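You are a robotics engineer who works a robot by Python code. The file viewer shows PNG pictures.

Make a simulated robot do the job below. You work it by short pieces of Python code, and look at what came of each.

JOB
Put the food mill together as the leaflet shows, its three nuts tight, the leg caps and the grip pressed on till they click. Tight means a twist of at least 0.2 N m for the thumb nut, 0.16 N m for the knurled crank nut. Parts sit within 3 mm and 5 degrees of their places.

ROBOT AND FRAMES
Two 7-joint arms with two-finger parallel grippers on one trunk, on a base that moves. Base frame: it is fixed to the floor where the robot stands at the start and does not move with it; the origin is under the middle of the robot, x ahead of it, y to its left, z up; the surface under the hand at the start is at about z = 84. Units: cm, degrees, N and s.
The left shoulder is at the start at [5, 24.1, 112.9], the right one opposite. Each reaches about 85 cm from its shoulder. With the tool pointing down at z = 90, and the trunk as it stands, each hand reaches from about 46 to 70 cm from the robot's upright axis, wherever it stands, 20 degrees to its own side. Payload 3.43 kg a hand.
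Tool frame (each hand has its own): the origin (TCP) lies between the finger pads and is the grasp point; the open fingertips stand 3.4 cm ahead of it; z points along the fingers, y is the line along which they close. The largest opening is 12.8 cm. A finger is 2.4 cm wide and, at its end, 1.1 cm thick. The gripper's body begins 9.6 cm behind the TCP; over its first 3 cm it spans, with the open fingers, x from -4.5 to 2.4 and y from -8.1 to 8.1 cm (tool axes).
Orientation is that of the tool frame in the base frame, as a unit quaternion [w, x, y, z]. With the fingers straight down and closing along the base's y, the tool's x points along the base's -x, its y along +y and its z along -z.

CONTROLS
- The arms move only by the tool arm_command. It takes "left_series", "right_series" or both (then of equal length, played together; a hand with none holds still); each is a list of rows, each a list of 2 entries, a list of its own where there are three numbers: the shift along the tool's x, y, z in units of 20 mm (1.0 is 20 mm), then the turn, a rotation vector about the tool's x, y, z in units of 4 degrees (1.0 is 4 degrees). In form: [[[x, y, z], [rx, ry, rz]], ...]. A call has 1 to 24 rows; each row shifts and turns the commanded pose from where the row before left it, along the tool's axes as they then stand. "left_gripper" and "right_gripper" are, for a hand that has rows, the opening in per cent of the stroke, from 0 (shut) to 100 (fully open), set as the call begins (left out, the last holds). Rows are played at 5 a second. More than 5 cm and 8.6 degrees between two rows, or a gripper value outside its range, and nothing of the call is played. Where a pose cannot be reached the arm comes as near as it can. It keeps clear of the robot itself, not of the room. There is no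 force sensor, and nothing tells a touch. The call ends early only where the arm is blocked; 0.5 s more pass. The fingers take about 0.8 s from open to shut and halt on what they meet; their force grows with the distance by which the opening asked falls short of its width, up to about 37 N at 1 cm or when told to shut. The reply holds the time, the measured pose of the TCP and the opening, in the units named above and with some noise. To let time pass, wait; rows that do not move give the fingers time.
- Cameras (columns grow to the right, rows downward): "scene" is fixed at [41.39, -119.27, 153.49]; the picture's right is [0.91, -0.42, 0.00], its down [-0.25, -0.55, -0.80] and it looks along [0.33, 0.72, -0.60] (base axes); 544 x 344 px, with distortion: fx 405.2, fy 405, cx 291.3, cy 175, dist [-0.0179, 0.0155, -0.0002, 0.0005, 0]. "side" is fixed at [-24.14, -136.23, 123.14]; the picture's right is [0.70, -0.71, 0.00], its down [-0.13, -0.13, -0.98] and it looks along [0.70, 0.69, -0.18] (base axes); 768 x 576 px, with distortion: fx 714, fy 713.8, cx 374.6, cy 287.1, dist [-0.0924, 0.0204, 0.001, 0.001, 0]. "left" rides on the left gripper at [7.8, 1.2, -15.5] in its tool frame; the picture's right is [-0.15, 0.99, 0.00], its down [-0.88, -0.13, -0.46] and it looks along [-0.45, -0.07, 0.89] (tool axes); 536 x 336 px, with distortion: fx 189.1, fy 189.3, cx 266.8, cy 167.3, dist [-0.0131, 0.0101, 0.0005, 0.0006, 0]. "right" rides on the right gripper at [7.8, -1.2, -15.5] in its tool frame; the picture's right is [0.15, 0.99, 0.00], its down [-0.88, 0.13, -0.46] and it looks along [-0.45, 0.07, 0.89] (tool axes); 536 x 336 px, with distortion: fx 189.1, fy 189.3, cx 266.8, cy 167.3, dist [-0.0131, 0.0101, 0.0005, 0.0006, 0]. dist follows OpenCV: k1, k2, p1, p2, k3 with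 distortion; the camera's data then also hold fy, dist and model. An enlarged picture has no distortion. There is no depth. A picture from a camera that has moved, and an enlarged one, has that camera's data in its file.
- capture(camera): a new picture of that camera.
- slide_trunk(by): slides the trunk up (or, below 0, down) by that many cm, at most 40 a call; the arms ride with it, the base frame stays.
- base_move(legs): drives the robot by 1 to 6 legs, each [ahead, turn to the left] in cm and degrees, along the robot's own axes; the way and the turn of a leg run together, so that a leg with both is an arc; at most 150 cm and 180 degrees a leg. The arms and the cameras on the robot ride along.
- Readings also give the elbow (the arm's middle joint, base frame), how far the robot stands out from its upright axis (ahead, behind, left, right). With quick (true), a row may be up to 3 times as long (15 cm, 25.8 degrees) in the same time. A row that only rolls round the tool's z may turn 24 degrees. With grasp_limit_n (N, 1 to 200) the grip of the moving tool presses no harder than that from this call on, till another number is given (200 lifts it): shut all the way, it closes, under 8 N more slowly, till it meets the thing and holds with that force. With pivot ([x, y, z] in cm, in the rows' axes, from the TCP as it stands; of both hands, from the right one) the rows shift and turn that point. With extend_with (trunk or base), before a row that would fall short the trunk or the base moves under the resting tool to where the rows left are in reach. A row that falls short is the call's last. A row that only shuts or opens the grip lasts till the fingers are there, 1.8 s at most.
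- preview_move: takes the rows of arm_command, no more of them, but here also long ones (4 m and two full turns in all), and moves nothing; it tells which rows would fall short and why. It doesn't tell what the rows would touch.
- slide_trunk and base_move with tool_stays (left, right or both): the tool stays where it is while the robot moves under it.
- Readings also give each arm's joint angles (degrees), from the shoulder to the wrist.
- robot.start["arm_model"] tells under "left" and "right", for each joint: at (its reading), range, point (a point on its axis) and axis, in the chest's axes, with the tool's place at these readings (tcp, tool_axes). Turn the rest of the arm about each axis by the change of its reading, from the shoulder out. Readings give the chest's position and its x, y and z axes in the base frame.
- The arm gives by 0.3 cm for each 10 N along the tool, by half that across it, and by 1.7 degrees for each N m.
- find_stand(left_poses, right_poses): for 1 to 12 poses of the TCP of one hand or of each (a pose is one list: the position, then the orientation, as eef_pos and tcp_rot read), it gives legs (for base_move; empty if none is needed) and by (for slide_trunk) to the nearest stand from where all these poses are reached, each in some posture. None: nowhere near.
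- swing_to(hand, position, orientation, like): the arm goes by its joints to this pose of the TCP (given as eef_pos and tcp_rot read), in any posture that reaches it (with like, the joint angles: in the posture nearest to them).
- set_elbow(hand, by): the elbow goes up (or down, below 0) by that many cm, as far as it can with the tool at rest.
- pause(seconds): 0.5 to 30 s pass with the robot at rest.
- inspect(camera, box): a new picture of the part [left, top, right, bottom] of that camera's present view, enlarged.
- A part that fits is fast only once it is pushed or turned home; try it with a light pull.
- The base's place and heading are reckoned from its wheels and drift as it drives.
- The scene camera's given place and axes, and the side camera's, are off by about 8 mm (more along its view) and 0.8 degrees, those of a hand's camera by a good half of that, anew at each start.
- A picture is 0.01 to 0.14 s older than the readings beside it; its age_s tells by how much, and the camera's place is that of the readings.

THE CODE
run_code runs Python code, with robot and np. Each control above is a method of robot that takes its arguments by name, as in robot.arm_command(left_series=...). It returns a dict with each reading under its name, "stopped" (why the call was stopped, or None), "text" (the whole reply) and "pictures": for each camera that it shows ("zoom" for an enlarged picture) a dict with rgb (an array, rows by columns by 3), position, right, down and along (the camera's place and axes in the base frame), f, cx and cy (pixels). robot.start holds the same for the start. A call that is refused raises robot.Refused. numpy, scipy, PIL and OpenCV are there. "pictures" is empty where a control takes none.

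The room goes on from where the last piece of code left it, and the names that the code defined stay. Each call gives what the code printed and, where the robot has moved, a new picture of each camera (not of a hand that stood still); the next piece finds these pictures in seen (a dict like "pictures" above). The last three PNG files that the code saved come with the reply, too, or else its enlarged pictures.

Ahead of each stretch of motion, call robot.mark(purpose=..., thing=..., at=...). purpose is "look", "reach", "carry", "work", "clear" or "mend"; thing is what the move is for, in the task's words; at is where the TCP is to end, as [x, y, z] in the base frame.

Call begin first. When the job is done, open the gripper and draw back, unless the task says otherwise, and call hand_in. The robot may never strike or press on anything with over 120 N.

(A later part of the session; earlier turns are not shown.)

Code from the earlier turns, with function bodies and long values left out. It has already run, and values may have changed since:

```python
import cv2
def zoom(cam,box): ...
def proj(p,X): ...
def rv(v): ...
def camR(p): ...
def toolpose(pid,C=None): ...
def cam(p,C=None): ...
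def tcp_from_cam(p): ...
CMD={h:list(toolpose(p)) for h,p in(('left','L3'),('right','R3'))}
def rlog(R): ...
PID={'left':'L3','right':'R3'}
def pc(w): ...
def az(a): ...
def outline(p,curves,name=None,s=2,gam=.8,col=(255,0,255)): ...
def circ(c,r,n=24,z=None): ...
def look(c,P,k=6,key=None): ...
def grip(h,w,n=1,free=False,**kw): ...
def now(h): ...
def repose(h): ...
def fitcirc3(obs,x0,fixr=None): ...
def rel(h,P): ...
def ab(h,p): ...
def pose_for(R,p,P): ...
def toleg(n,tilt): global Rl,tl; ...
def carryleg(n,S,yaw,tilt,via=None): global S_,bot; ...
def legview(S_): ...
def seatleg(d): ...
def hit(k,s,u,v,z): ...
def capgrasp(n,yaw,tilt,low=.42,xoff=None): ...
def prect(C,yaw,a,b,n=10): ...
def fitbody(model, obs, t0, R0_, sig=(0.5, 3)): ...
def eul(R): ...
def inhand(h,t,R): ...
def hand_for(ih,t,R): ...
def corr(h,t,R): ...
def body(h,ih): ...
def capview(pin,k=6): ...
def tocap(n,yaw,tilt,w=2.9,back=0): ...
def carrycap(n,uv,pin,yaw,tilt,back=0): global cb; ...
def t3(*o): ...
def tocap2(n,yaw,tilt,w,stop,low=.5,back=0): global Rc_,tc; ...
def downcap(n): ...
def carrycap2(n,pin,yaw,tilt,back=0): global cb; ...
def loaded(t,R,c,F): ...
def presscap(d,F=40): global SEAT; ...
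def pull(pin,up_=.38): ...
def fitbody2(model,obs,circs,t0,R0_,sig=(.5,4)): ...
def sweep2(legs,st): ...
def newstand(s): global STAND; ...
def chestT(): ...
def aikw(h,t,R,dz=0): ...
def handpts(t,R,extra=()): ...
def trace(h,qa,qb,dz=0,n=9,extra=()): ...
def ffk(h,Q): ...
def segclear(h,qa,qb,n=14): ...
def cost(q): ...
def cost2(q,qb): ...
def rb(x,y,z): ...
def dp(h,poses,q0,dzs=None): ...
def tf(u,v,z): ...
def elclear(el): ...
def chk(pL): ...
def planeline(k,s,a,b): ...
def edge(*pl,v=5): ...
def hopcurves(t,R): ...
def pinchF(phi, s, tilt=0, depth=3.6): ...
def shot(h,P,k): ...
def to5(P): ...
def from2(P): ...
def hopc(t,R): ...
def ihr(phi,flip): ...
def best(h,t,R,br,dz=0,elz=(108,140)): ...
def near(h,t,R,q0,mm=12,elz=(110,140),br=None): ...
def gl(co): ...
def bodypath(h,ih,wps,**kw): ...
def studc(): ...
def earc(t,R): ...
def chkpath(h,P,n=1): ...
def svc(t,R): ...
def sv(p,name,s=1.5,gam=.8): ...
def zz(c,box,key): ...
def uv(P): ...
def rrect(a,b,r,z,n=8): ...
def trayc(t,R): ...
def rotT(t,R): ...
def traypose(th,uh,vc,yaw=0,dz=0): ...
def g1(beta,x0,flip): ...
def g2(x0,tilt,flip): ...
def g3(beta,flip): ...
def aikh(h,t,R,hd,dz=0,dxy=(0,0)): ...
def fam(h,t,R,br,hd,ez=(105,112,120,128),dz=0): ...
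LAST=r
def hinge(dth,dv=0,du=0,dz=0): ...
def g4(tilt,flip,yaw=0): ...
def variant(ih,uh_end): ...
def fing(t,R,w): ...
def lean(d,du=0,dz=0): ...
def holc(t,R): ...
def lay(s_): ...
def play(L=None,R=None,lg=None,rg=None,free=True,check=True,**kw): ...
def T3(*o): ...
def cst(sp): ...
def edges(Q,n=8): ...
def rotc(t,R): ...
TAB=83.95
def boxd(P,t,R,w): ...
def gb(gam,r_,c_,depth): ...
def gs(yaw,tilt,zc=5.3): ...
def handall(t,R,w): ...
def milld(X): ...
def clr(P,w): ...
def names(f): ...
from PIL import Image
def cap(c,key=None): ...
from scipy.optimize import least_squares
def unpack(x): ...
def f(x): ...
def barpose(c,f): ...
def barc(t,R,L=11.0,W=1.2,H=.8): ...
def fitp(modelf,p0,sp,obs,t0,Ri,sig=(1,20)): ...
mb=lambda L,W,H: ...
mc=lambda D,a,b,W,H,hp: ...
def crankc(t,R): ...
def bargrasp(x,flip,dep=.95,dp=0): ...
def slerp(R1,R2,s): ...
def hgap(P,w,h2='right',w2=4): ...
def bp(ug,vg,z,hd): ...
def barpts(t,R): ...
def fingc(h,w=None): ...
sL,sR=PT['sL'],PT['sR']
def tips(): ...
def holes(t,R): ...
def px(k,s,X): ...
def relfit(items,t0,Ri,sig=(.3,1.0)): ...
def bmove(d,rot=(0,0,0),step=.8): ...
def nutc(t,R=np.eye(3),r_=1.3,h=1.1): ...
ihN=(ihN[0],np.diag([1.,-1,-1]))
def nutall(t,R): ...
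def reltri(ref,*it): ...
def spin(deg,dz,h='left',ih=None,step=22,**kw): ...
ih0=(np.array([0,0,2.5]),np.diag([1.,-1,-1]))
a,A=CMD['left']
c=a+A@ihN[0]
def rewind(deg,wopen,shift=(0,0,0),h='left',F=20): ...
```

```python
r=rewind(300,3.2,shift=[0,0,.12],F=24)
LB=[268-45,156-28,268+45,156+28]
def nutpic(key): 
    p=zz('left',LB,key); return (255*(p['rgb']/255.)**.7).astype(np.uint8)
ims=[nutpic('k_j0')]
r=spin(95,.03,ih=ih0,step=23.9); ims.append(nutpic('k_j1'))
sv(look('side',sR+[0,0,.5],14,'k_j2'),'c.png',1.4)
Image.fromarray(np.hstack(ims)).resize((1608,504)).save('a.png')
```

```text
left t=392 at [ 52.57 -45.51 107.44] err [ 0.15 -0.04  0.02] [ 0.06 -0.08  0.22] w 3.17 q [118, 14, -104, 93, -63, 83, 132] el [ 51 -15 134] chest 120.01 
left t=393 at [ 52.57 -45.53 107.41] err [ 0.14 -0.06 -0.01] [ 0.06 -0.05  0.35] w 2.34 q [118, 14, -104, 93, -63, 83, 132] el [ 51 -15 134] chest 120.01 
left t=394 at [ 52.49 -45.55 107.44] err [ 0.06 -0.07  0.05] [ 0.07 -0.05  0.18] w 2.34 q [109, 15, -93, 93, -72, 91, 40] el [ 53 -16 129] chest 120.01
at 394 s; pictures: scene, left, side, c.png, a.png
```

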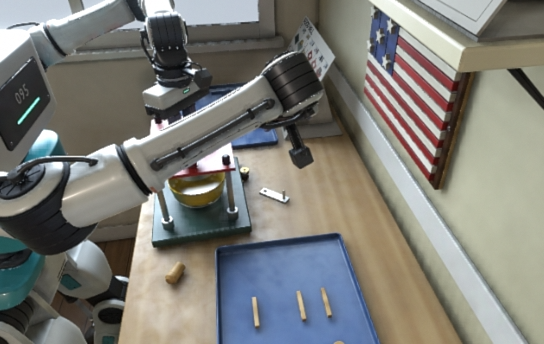

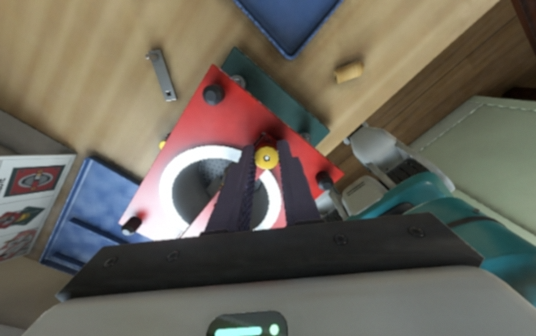

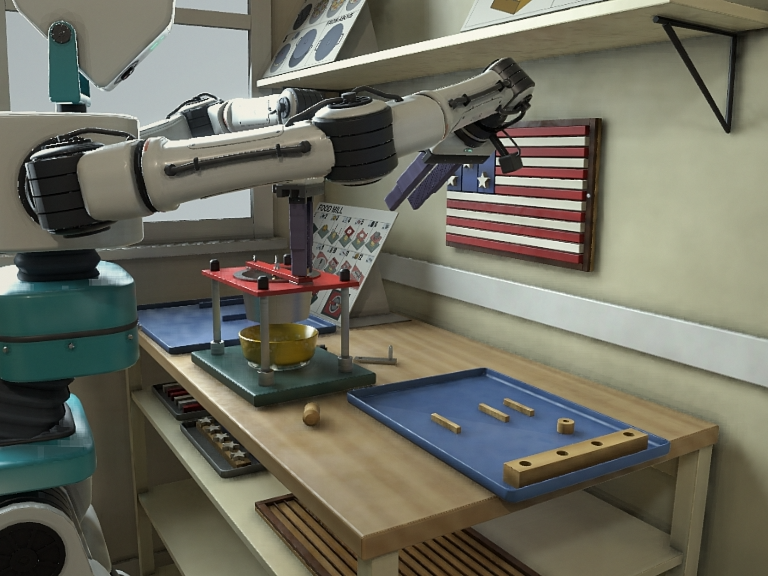

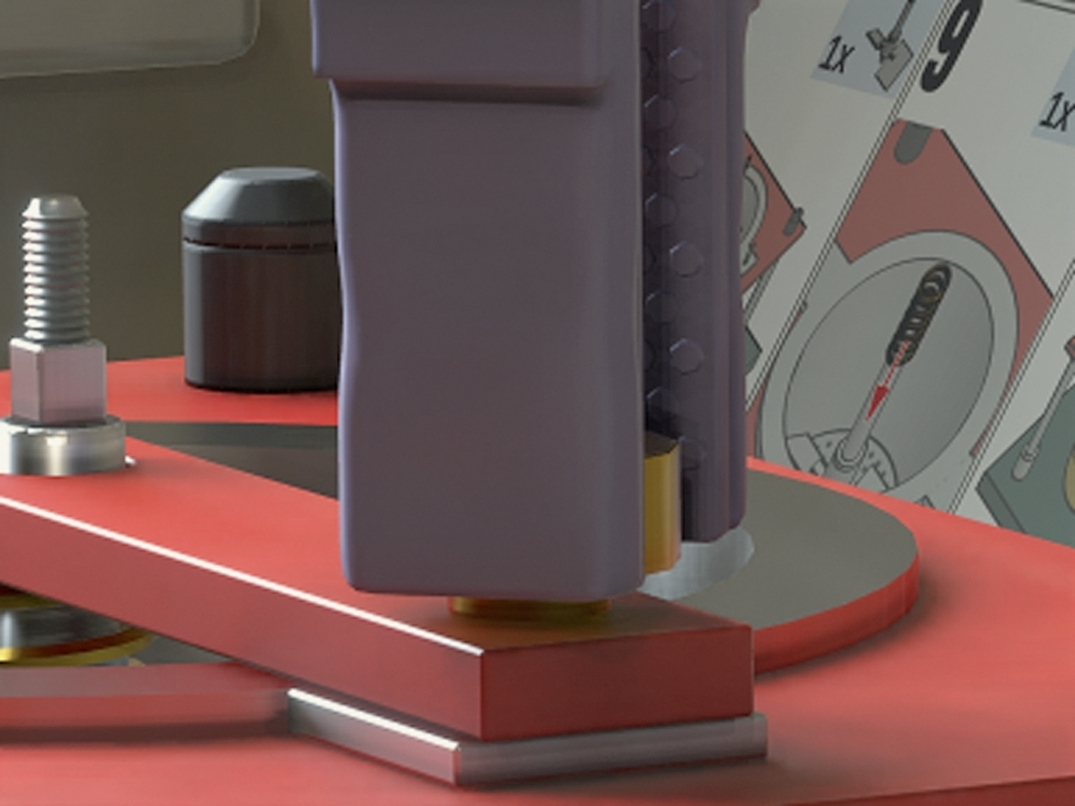

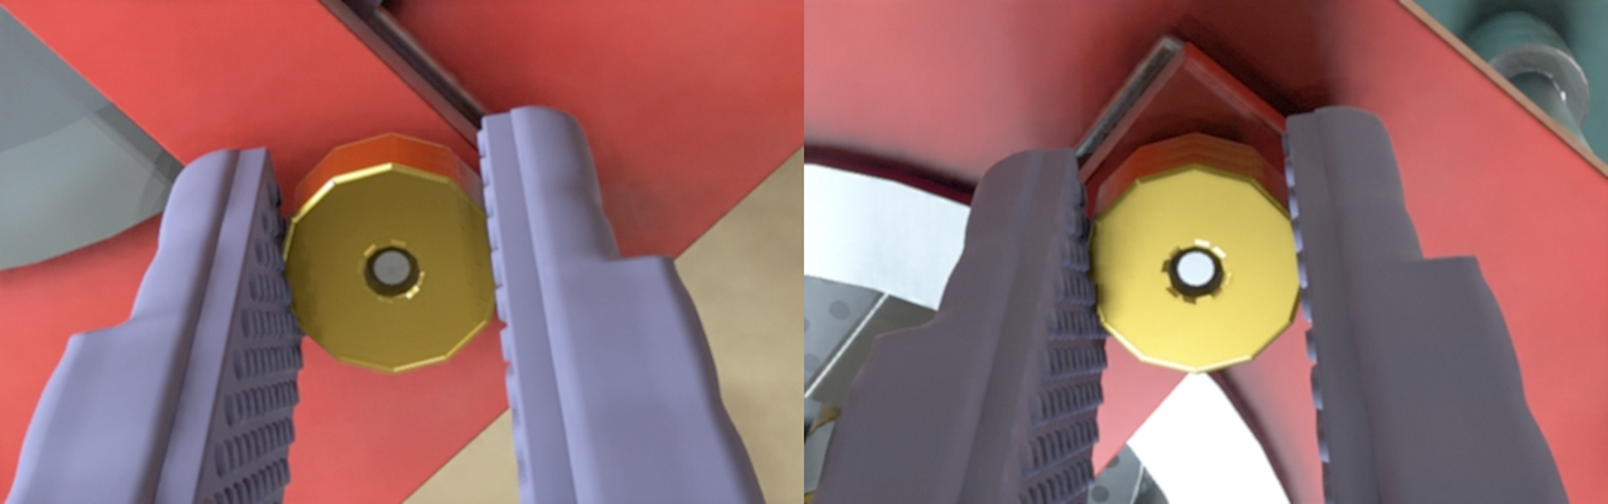

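```python
ims=[];w0=LAST['left_gripper_width']
for i in range(4):
    r=spin(20,.005,ih=ih0,step=10); ims.append(nutpic('k_j%d'%(3+i)))
    if abs(r['left_gripper_width']-w0)>.035: break
sv(look('side',sR+[0,0,.5],14,'k_j9'),'c.png',1.4)
while len(ims)<4: ims.append(ims[-1]*0)
Image.fromarray(np.vstack([np.hstack(ims[:2]),np.hstack(ims[2:])])).save('a.png')
```

```text
left t=395 at [ 52.52 -45.54 107.42] err [ 0.09 -0.07  0.04] [ 0.03 -0.07  0.14] w 2.34 q [108, 15, -92, 93, -72, 92, 20] el [ 53 -15 130] chest 120.0 
left t=396 at [ 52.53 -45.5  107.37] err [ 0.1  -0.03 -0.01] [-0.02 -0.05  0.01] w 2.34 q [106, 15, -90, 93, -74, 94, 1] el [ 54 -15 129] chest 120.0 
left t=396 at [ 52.51 -45.53 107.43] err [ 0.09 -0.05  0.05] [ 0.02 -0.03  0.11] w 2.34 q [105, 15, -88, 93, -75, 95, -19] el [ 53 -16 128] chest 120.0 
left t=397 at [ 52.48 -45.53 107.38] err [ 0.06 -0.05  0.01] [-0.01 -0.06 -0.05] w 2.34 q [104, 15, -86, 93, -76, 96, -38] el [ 54 -16 127] chest 120.0
at 397 s; pictures: scene, left, side, c.png, a.png
```

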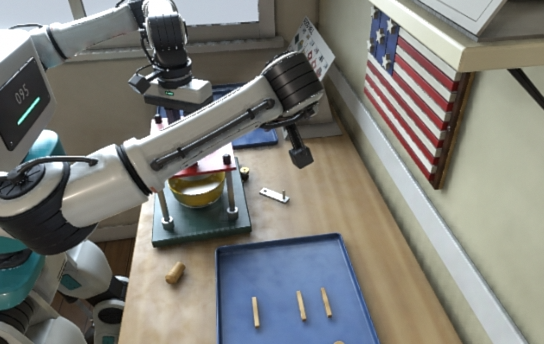

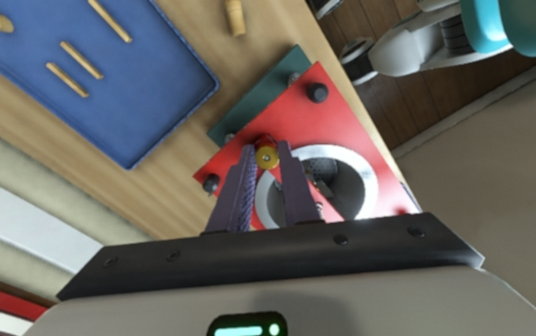

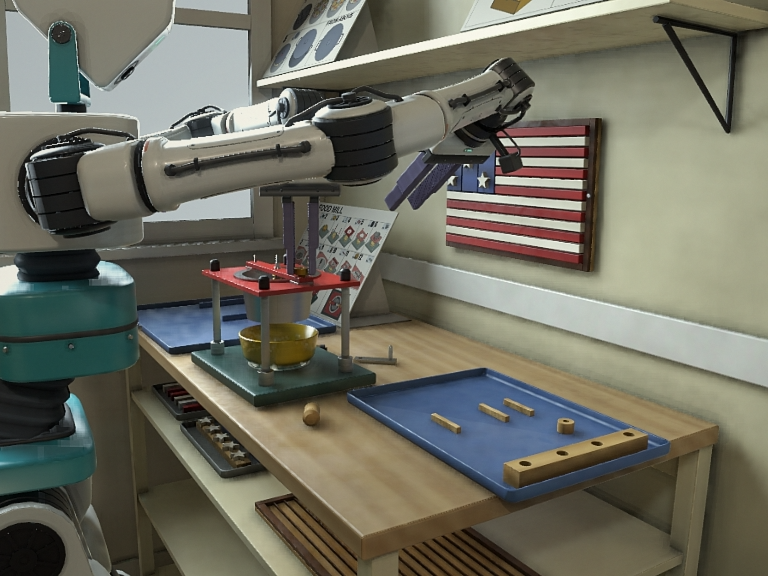

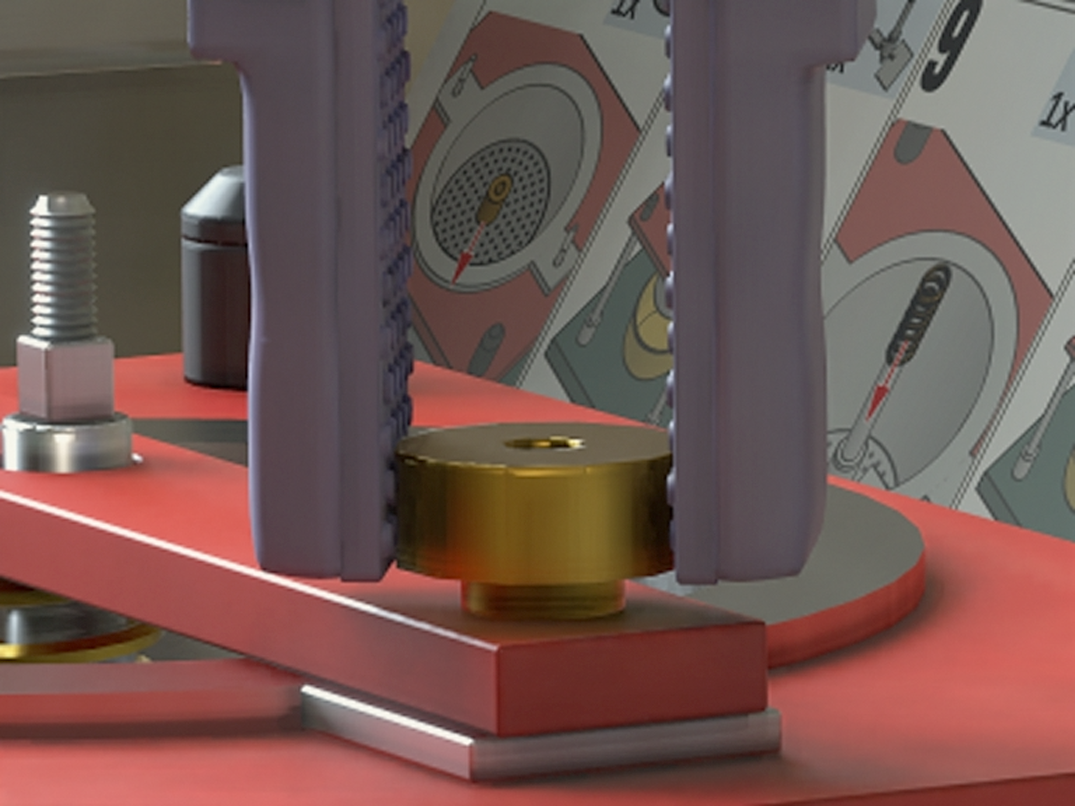

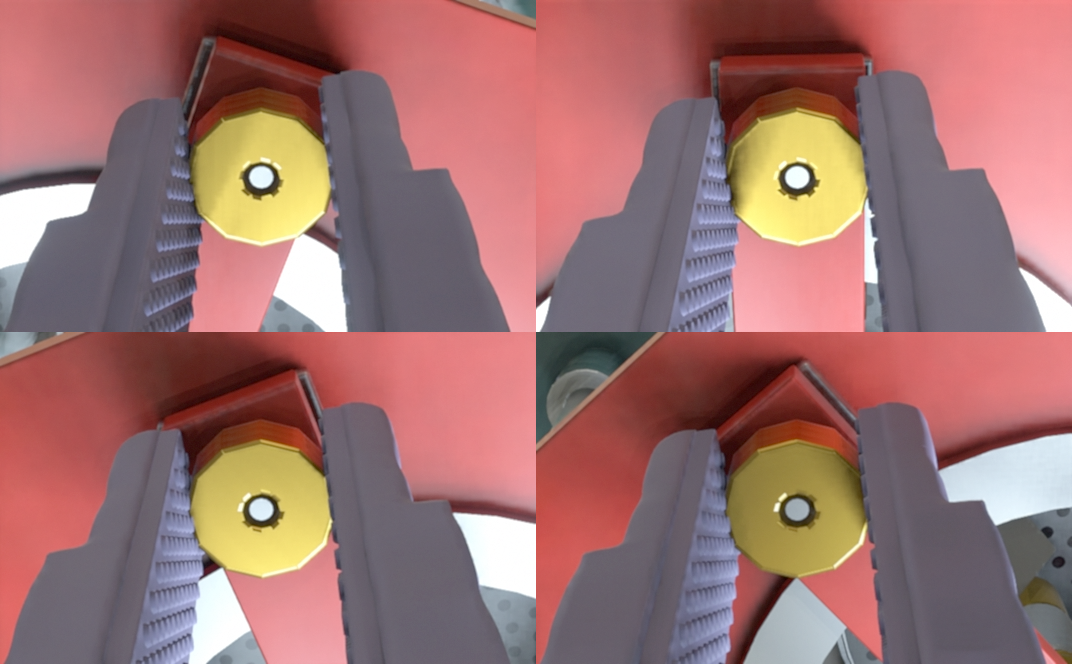

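```python
ims=[];w0=LAST['left_gripper_width']
for i in range(4):
    r=spin(20,.1 if i==0 else .01,ih=ih0,step=10); ims.append(nutpic('k_k%d'%(i)))
    if abs(r['left_gripper_width']-w0)>.035: break
sv(look('side',sR+[0,0,.5],14,'k_k9'),'c.png',1.4)
while len(ims)<4: ims.append(ims[-1]*0)
Image.fromarray(np.vstack([np.hstack(ims[:2]),np.hstack(ims[2:])])).save('a.png')
```

```text
left t=398 at [ 52.48 -45.48 107.38] err [ 0.05 -0.01  0.11] [-0.   -0.04  0.09] w 2.34 q [102, 15, -85, 93, -77, 97, -58] el [ 54 -16 126] chest 120.0 
left t=399 at [ 52.5  -45.52 107.38] err [ 0.08 -0.05  0.12] [ 0.   -0.05  0.04] w 2.34 q [101, 15, -84, 93, -78, 98, -78] el [ 54 -16 126] chest 120.0 
left t=399 at [ 52.47 -45.54 107.31] err [ 0.04 -0.07  0.06] [ 0.03 -0.01 -0.01] w 2.34 q [101, 15, -83, 93, -79, 99, -98] el [ 54 -16 126] chest 119.92 
left t=400 at [ 52.43 -45.47 107.3 ] err [0.   0.01 0.07] [ 0.01 -0.02  0.19] w 2.34 q [100, 15, -82, 93, -80, 100, -117] el [ 54 -16 125] chest 119.92
at 400 s; pictures: scene, left, side, c.png, a.png
```

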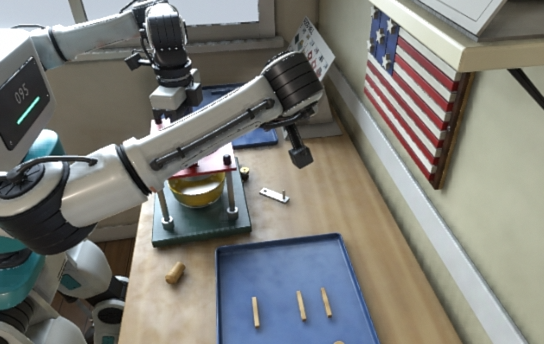

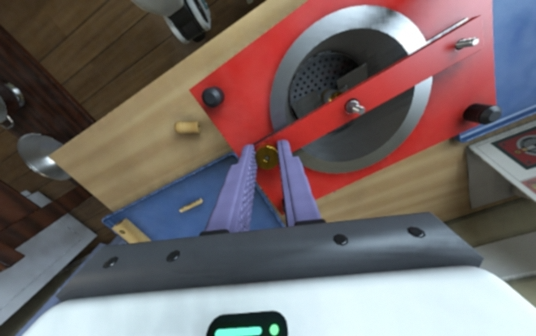

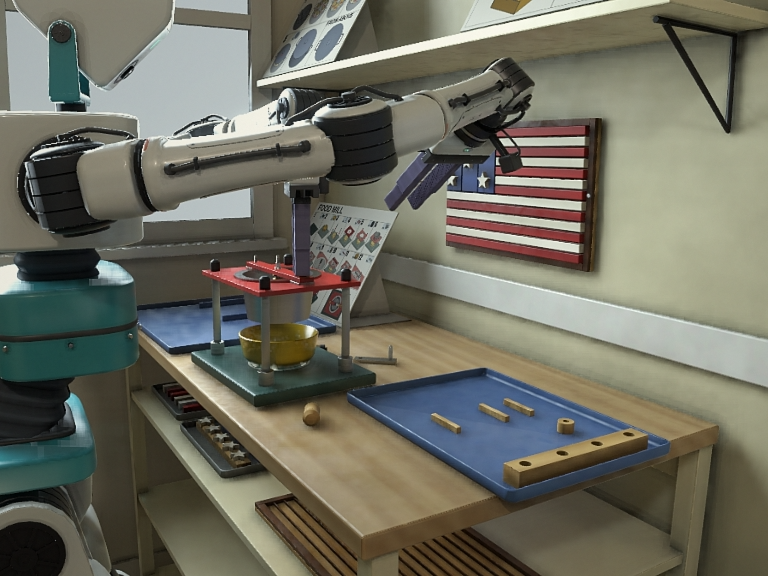

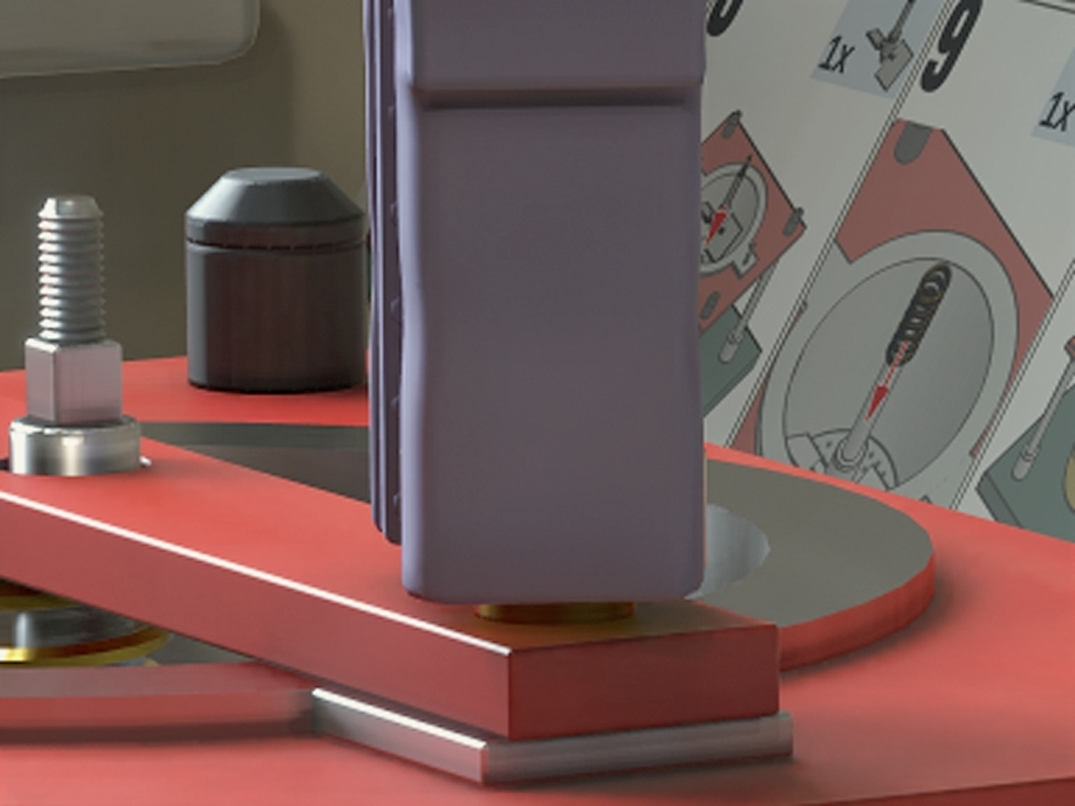

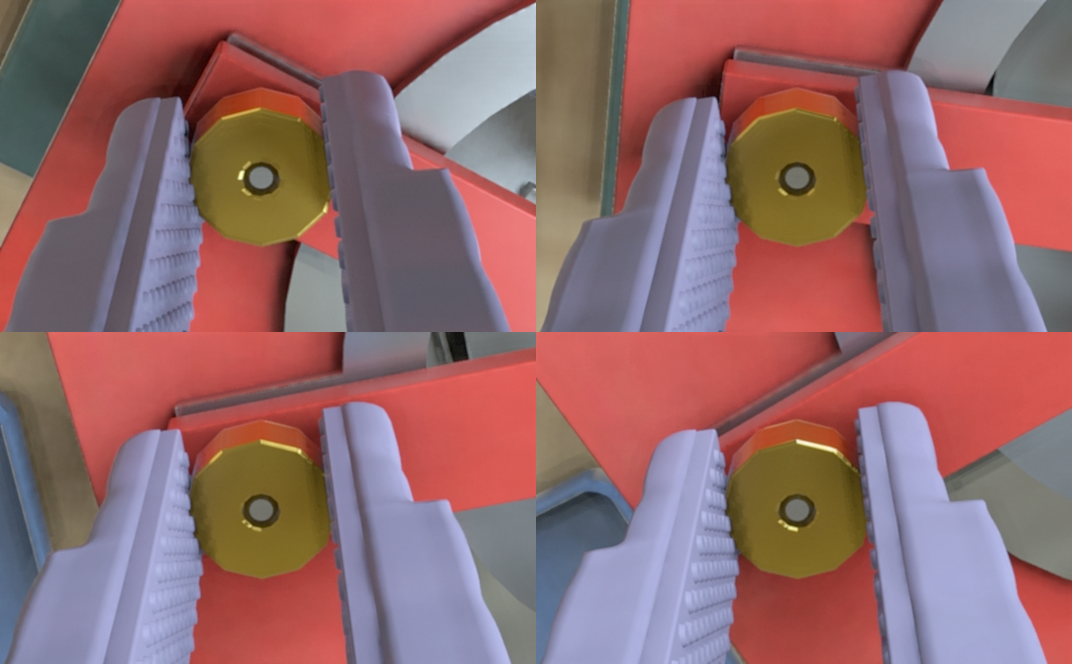

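```python
ims=[nutpic('k_l0')];w0=LAST['left_gripper_width']
for i in range(3):
    r=spin(15,.005,ih=ih0,step=7.6); ims.append(nutpic('k_l%d'%(i+1)))
    if abs(r['left_gripper_width']-w0)>.035: break
sv(look('side',sR+[0,0,.5],14,'k_l9'),'c.png',1.4)
while len(ims)<4: ims.append(ims[-1]*0)
Image.fromarray(np.vstack([np.hstack(ims[:2]),np.hstack(ims[2:])])).resize((1608,1008)).save('a.png')
```

```text
left t=401 at [ 52.49 -45.5  107.32] err [ 0.06 -0.03  0.09] [ 0.01 -0.02  0.02] w 2.34 q [99, 15, -81, 93, -80, 101, -132] el [ 55 -16 125] chest 119.91 
left t=402 at [ 52.5  -45.51 107.28] err [ 0.07 -0.04  0.05] [ 0.07 -0.03  0.16] w 2.34 q [98, 14, -80, 93, -81, 101, -147] el [ 55 -16 125] chest 119.92 
left t=402 at [ 52.42 -45.47 107.28] err [-0.01  0.    0.06] [ 0.12 -0.02  0.08] w 2.34 q [98, 14, -79, 93, -82, 102, -162] el [ 54 -16 125] chest 119.93
at 402 s; pictures: scene, left, side, c.png, a.png
```

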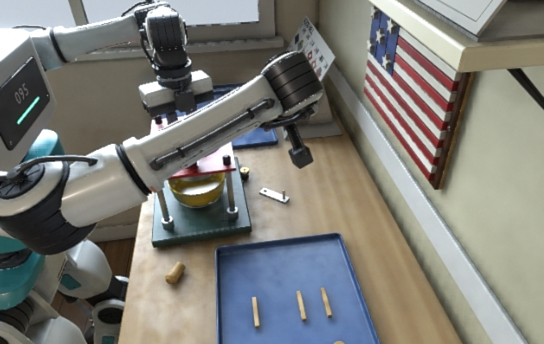

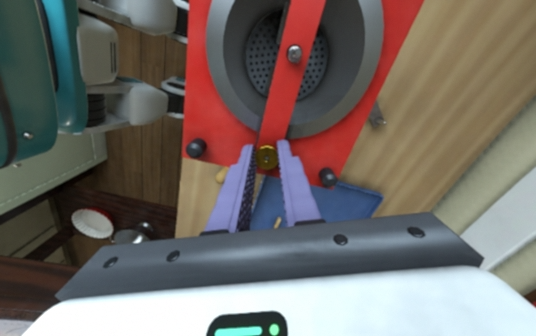

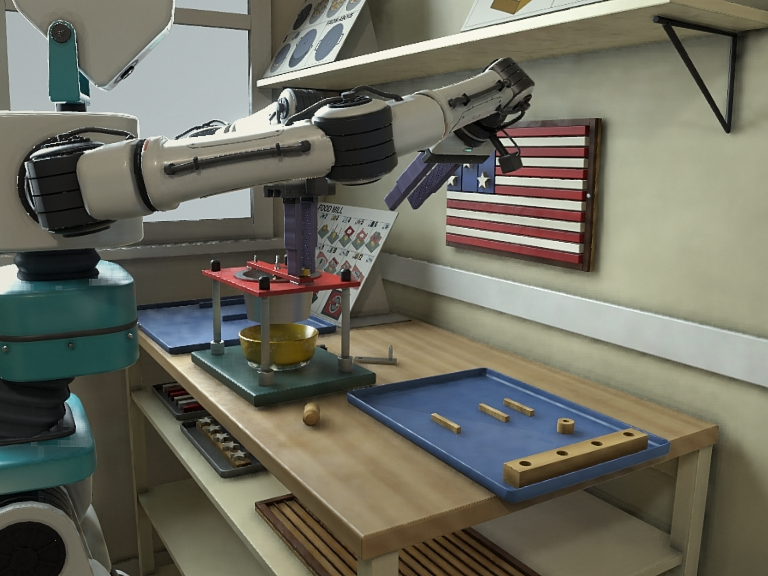

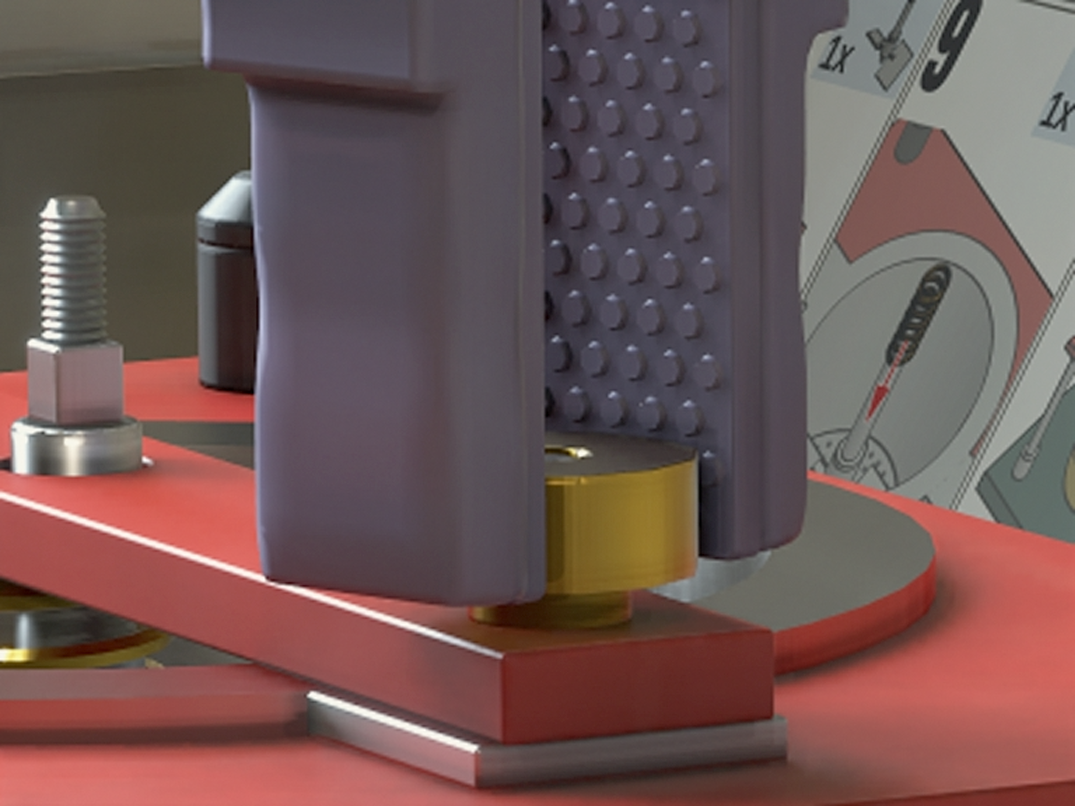

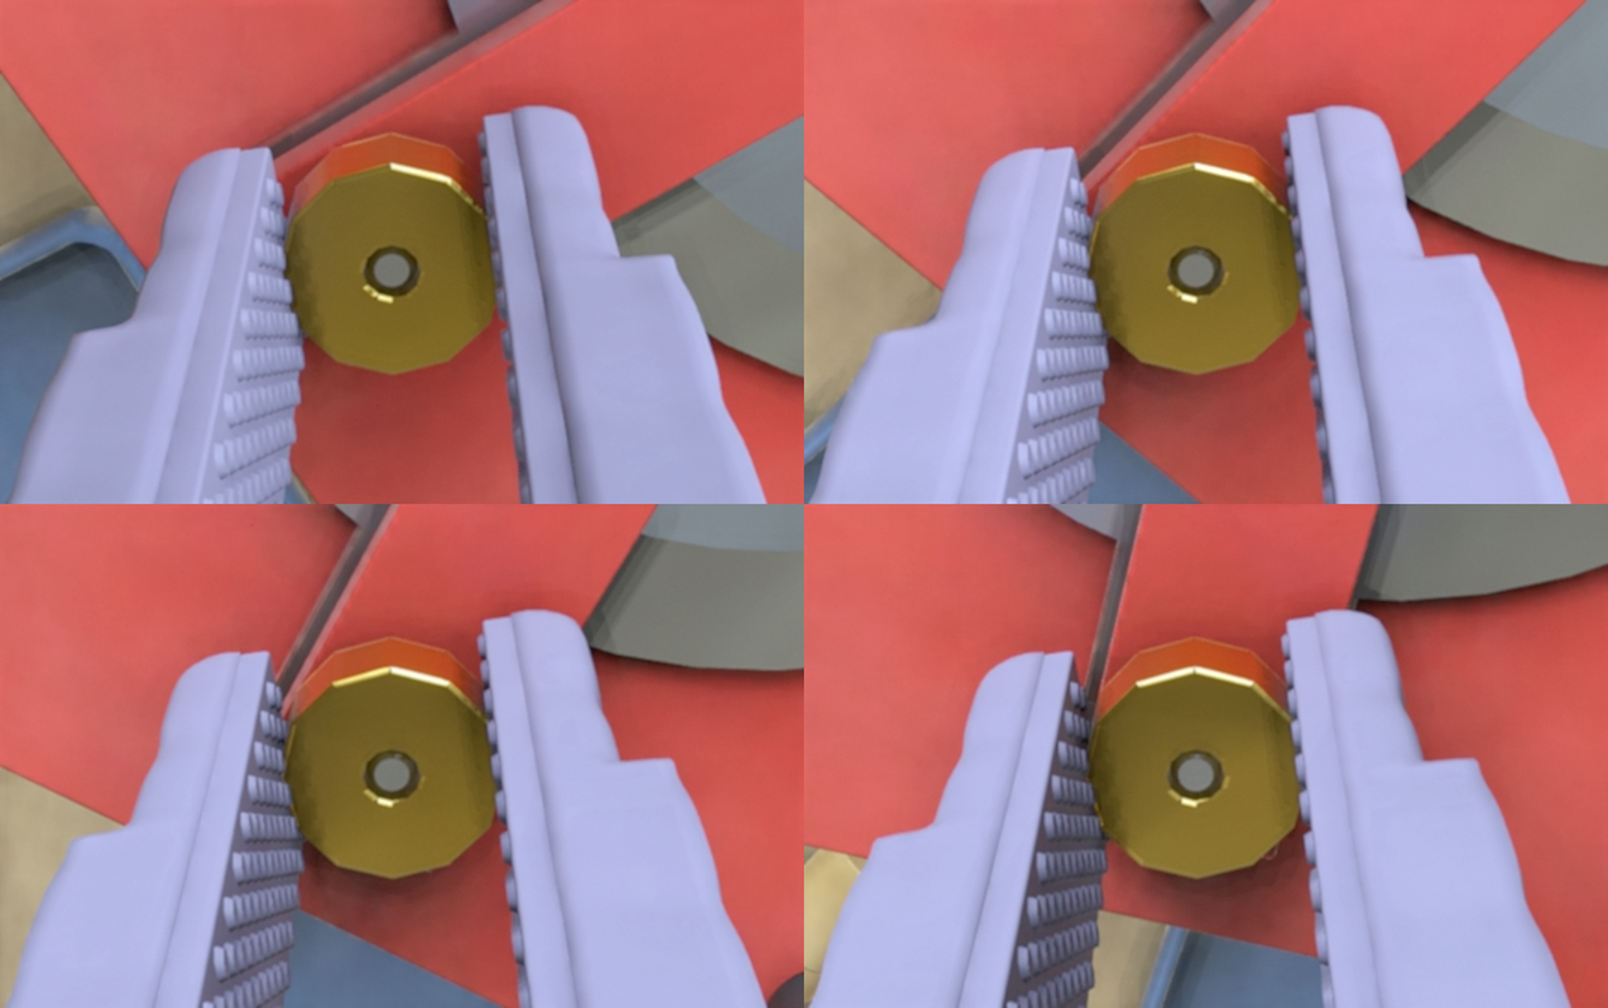

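```python
def twist(h,n=30):
    o=[]
    for i in range(n):
        p=dict(robot.capture(camera=h)['pictures'][h],cam=h); t2,R2=tcp_from_cam(p); o.append(np.r_[t2-CMD[h][0],np.degrees(rlog(R2@CMD[h][1].T))])
    return np.array(o)
o=twist('left',12); print(o.mean(0),o.std(0)); print(o[:4])
r0=robot.capture(camera='left'); print(r0.keys()); print(r0['text'][:600])
sv(cap('left','k_m0'),'a.png',2)
```

```text
[-0.01 -0.12  0.1   0.1  -0.04  0.1 ] [0. 0. 0. 0. 0. 0.]
[[-0.01 -0.12  0.1   0.1  -0.04  0.1 ]
 [-0.01 -0.12  0.1   0.1  -0.04  0.1 ]
 [-0.01 -0.12  0.1   0.1  -0.04  0.1 ]
 [-0.01 -0.12  0.1   0.1  -0.04  0.1 ]]
dict_keys(['stopped', 'text', 'taken', 'pictures'])
taken
at 402 s; pictures: a.png
```

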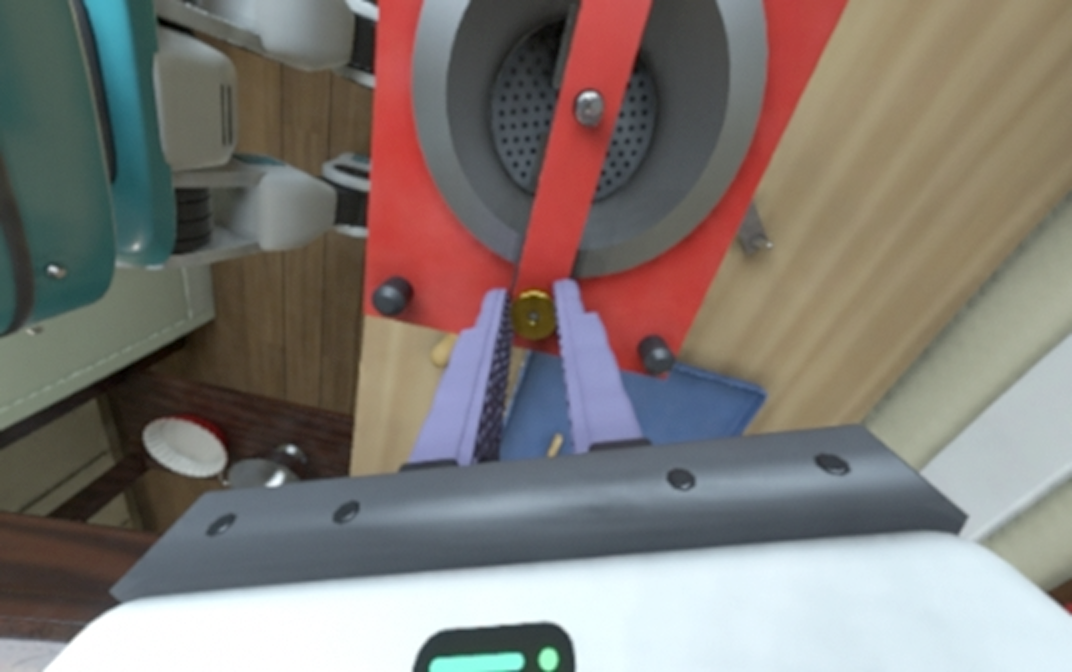

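```python
WIN=[[x,y,x+178,y+112] for y in(0,108) for x in(0,179,357)]
def snap(h='left'):
    o=[]
    for b in WIN:
        p=zoom(h,b); p['cam']=h; p['pid']=PID[h]; o.append(p)
    return o
def springback(S0,S1,h='left',verbose=True):
    """turn of the hand (deg, world axes) between two snaps, from the still background"""
    D=[];t0,Rt=toolpose(S0[0]['pid'])
    for p,q in zip(S0,S1):
        g0=cv2.cvtColor(p['rgb'],cv2.COLOR_RGB2GRAY); g1=cv2.cvtColor(q['rgb'],cv2.COLOR_RGB2GRAY)
        g0=cv2.GaussianBlur(g0,(0,0),1.2); g1=cv2.GaussianBlur(g1,(0,0),1.2)
        f=cv2.goodFeaturesToTrack(g0,80,.02,14,blockSize=9)
        if f is None: continue
        f1,ok,er=cv2.calcOpticalFlowPyrLK(g0,g1,f,None,winSize=(25,25),maxLevel=3)
        c=cam(p); Rc=camR(c)
        for a,b,k in zip(f[:,0],f1[:,0],ok[:,0]):
            if not k or min(a[0],a[1],536-a[0],336-a[1])<14: continue
            d=Rc@np.array([(a[0]-c['cx'])/c['f'],(a[1]-c['cy'])/c['f'],1.]); d/=np.linalg.norm(d); o=c['position']
            Y=(o+np.outer(np.arange(3,24,.5),d)-t0)@Rt
            if ((np.abs(Y[:,0])<2.2)&(np.abs(Y[:,1])<4.6)&(Y[:,2]<4.2)).any() or ((np.abs(Y[:,0])<3.4)&(np.abs(Y[:,1])<9)&(Y[:,2]<-8.6)).any(): continue
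            L=o+np.outer(np.arange(12,55,.5),d)
            if milld(L).min()<1.6: continue
            s=(TAB-o[2])/d[2] if d[2]<-.05 else 1e3; X=o+s*d; w=uv(X).ravel()
            if not(45.5<w[0]<108 and -79<w[1]<70): X=o+d*min(90,(0-o[2])/d[2] if d[2]<-.05 else 90)
            D.append((c,X,b-a))
    def f(x):
        R=rv(x[3:]); return np.concatenate([(proj(c,R.T@(X-t0-x[:3])+t0)[0]-proj(c,X)[0]-e) for c,X,e in D]+[x[:3]/.5])
    s=least_squares(f,np.zeros(6),loss='cauchy',f_scale=.25)
    if verbose: print('n',len(D),'shift',s.x[:3].round(3),'turn',np.degrees(s.x[3:]).round(3),'med res',np.median(np.abs(s.fun)).round(2),'=> torque %.2f N m'%(-np.degrees(s.x[5])/1.7))
    return s.x
np.set_printoptions(precision=3,suppress=True)
S0=snap()
r=grip('left',3.2)
S1=snap(); x=springback(S0,S1)
sv(look('side',sR+[0,0,.5],14,'k_m1'),'c.png',1.4)
np.set_printoptions(precision=2,suppress=True)
```

```text
left t=403 at [ 52.55  -45.525 107.285] err [ 0.122 -0.05   0.061] [ 0.062 -0.009  0.087] w 3.13 q [98, 14, -79, 93, -82, 102, -162] el [ 54 -16 125] chest 119.92 
n 50 shift [-0.066 -0.033  0.043] turn [-0.027 -0.128 -0.084] med res 0.42 => torque 0.05 N m
at 403 s; pictures: scene, left, side, c.png
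```

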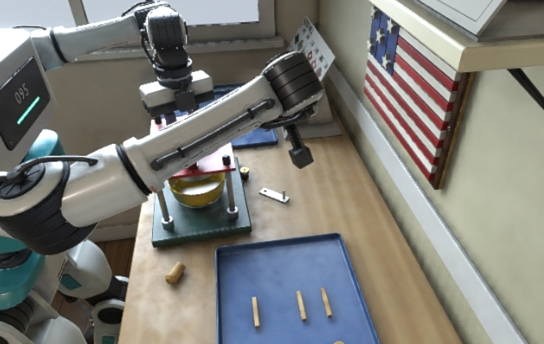

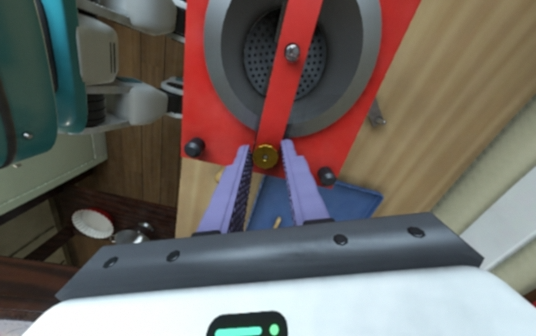

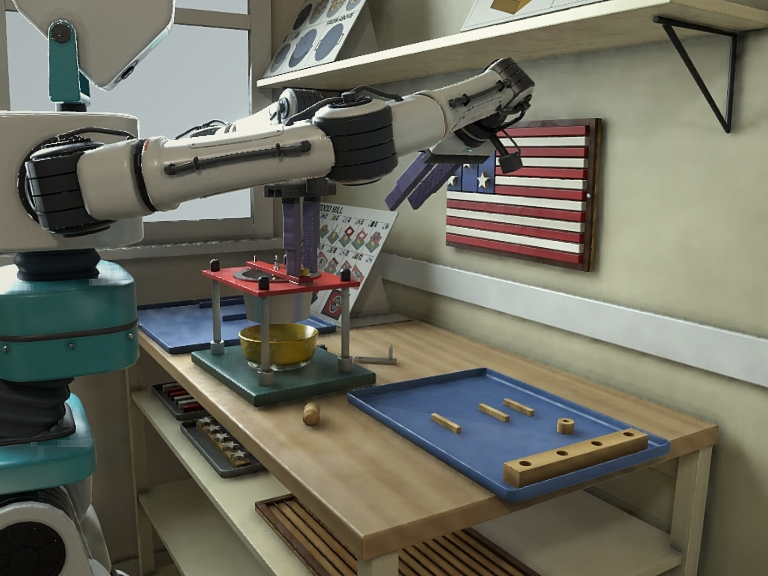

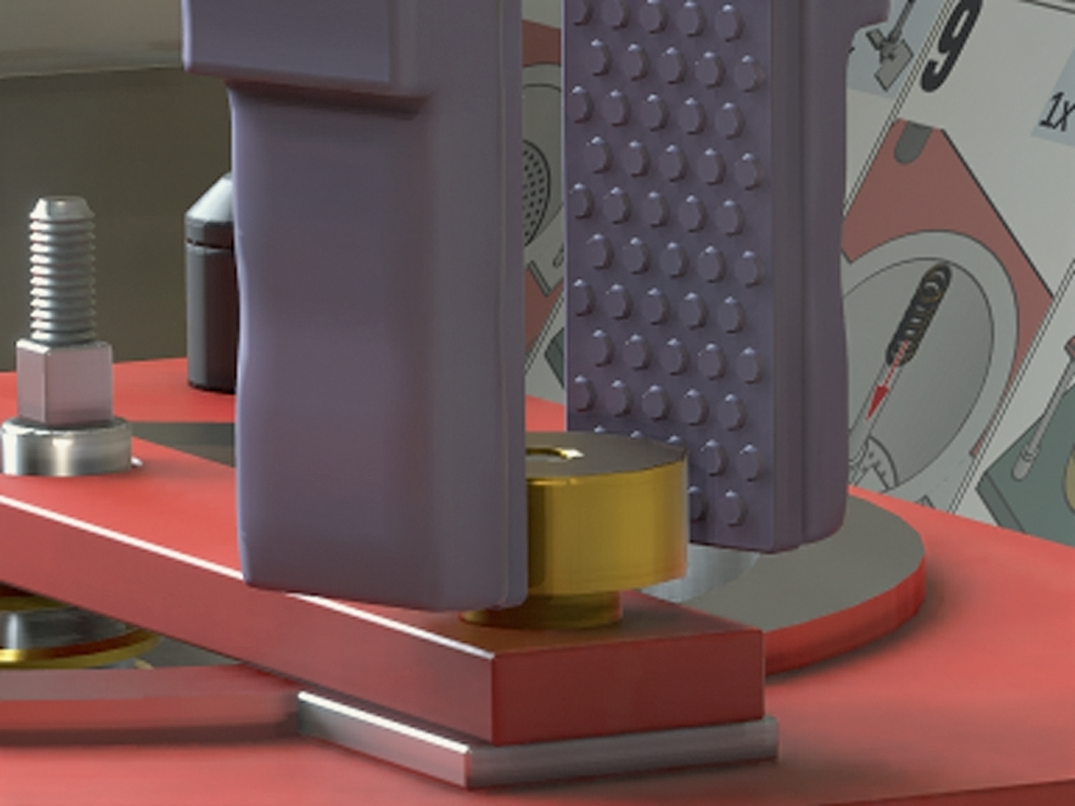

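```python
def rewind(deg,wopen,shift=(0,0,0),h='left',F=20,opened=False):
    a,A=CMD[h]; n=int(np.ceil(deg/23.9)); s=np.array(shift,float)
    P=([] if opened else [(a+s*.5,A)])+[(a+s,A)]*(not opened or bool(np.abs(s).max()))+[(a+s,A@rv([0,0,-np.radians(deg*i/n)])) for i in range(1,n+1)]
    r=play(**{h[0].upper():P,h[0]+'g':pc(wopen)},free=False)
    return r
def nutoff(key,ztop,h='left'):
    """centre of the stud tip / bore in the tool frame, from a hand picture (found by hand)"""
    a,A=now(h); return look(h,np.r_[a[:2],ztop],8,key)
r=rewind(270,3.2,opened=True)
a,A=now('left'); outline(nutoff('k_m2',104.85),[circ(a,1.3,24,104.85),circ(a,.3,12,104.85)],'a.png',2)
```

```text
left t=406 at [ 52.5  -45.43 107.16] err [ 0.07  0.05 -0.07] [ 0.11 -0.03  0.5 ] w 3.13 q [115, 14, -100, 93, -66, 86, 104] el [ 52 -15 132] chest 119.59
at 406 s; pictures: scene, left, side, a.png
```

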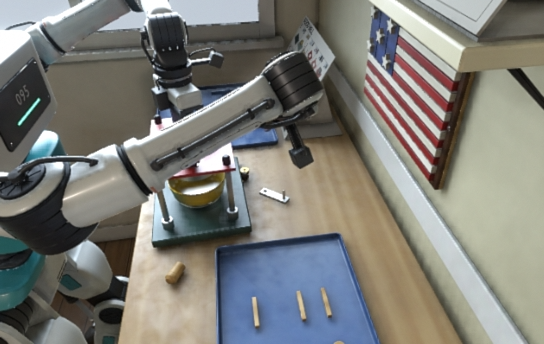

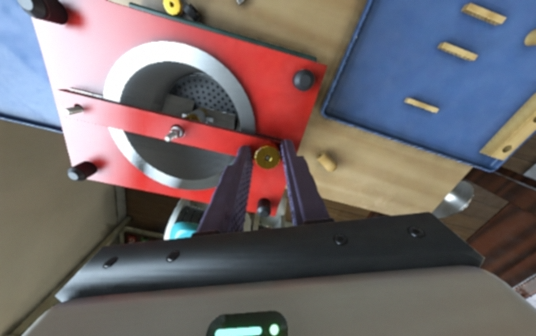

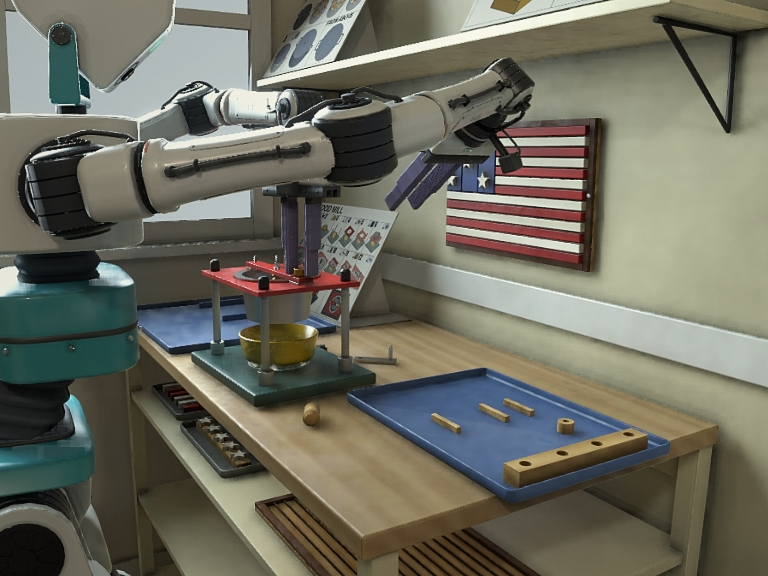

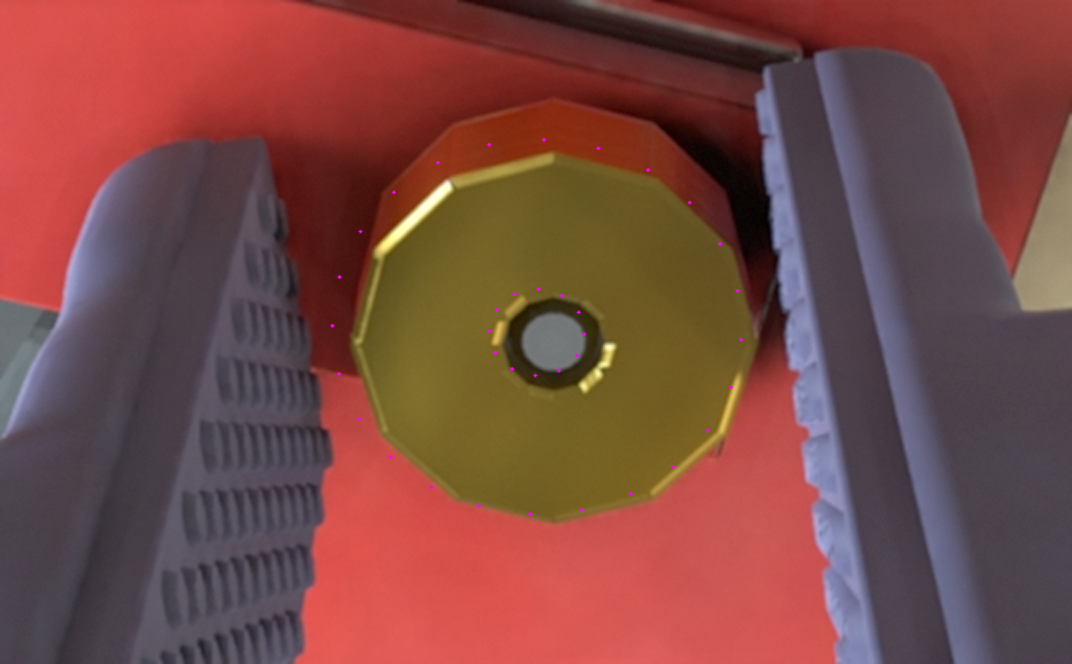

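```python
a,A=now('left'); e=hit('k_m2',2,554,342,104.85)-a; print(e)
ac,Ac=CMD['left']; ac=ac+[e[0],e[1],.04]
r=play(L=[(ac,Ac)]*2,lg=0,free=False,grasp_limit_n=20)
ims=[nutpic('k_n0')];w0=LAST['left_gripper_width']; sides=[]
for i in range(3):
    r=spin(15,.01,ih=ih0,step=7.6); ims.append(nutpic('k_n%d'%(i+1)))
    if abs(r['left_gripper_width']-w0)>.035: break
sv(look('side',sR+[0,0,.5],14,'k_n9'),'c.png',1.4)
while len(ims)<4: ims.append(ims[-1]*0)
Image.fromarray(np.vstack([np.hstack(ims[:2]),np.hstack(ims[2:])])).resize((1608,1008)).save('a.png')
```

```text
[-0.06 -0.11 -2.31]
left t=407 at [ 52.36 -45.6  107.23] err [ 0.   -0.01 -0.04] [ 0.18 -0.    0.04] w 2.35 q [115, 14, -100, 93, -66, 86, 103] el [ 52 -16 132] chest 119.59 
left t=408 at [ 52.39 -45.59 107.2 ] err [ 0.02  0.   -0.05] [ 0.2  -0.09  0.55] w 2.35 q [113, 14, -98, 93, -68, 88, 89] el [ 53 -16 131] chest 119.59 
left t=409 at [ 52.33 -45.6  107.23] err [-0.03 -0.01 -0.01] [ 0.13 -0.06  0.51] w 2.43 q [112, 15, -96, 93, -69, 89, 75] el [ 53 -16 131] chest 119.59
at 409 s; pictures: scene, left, side, c.png, a.png
```

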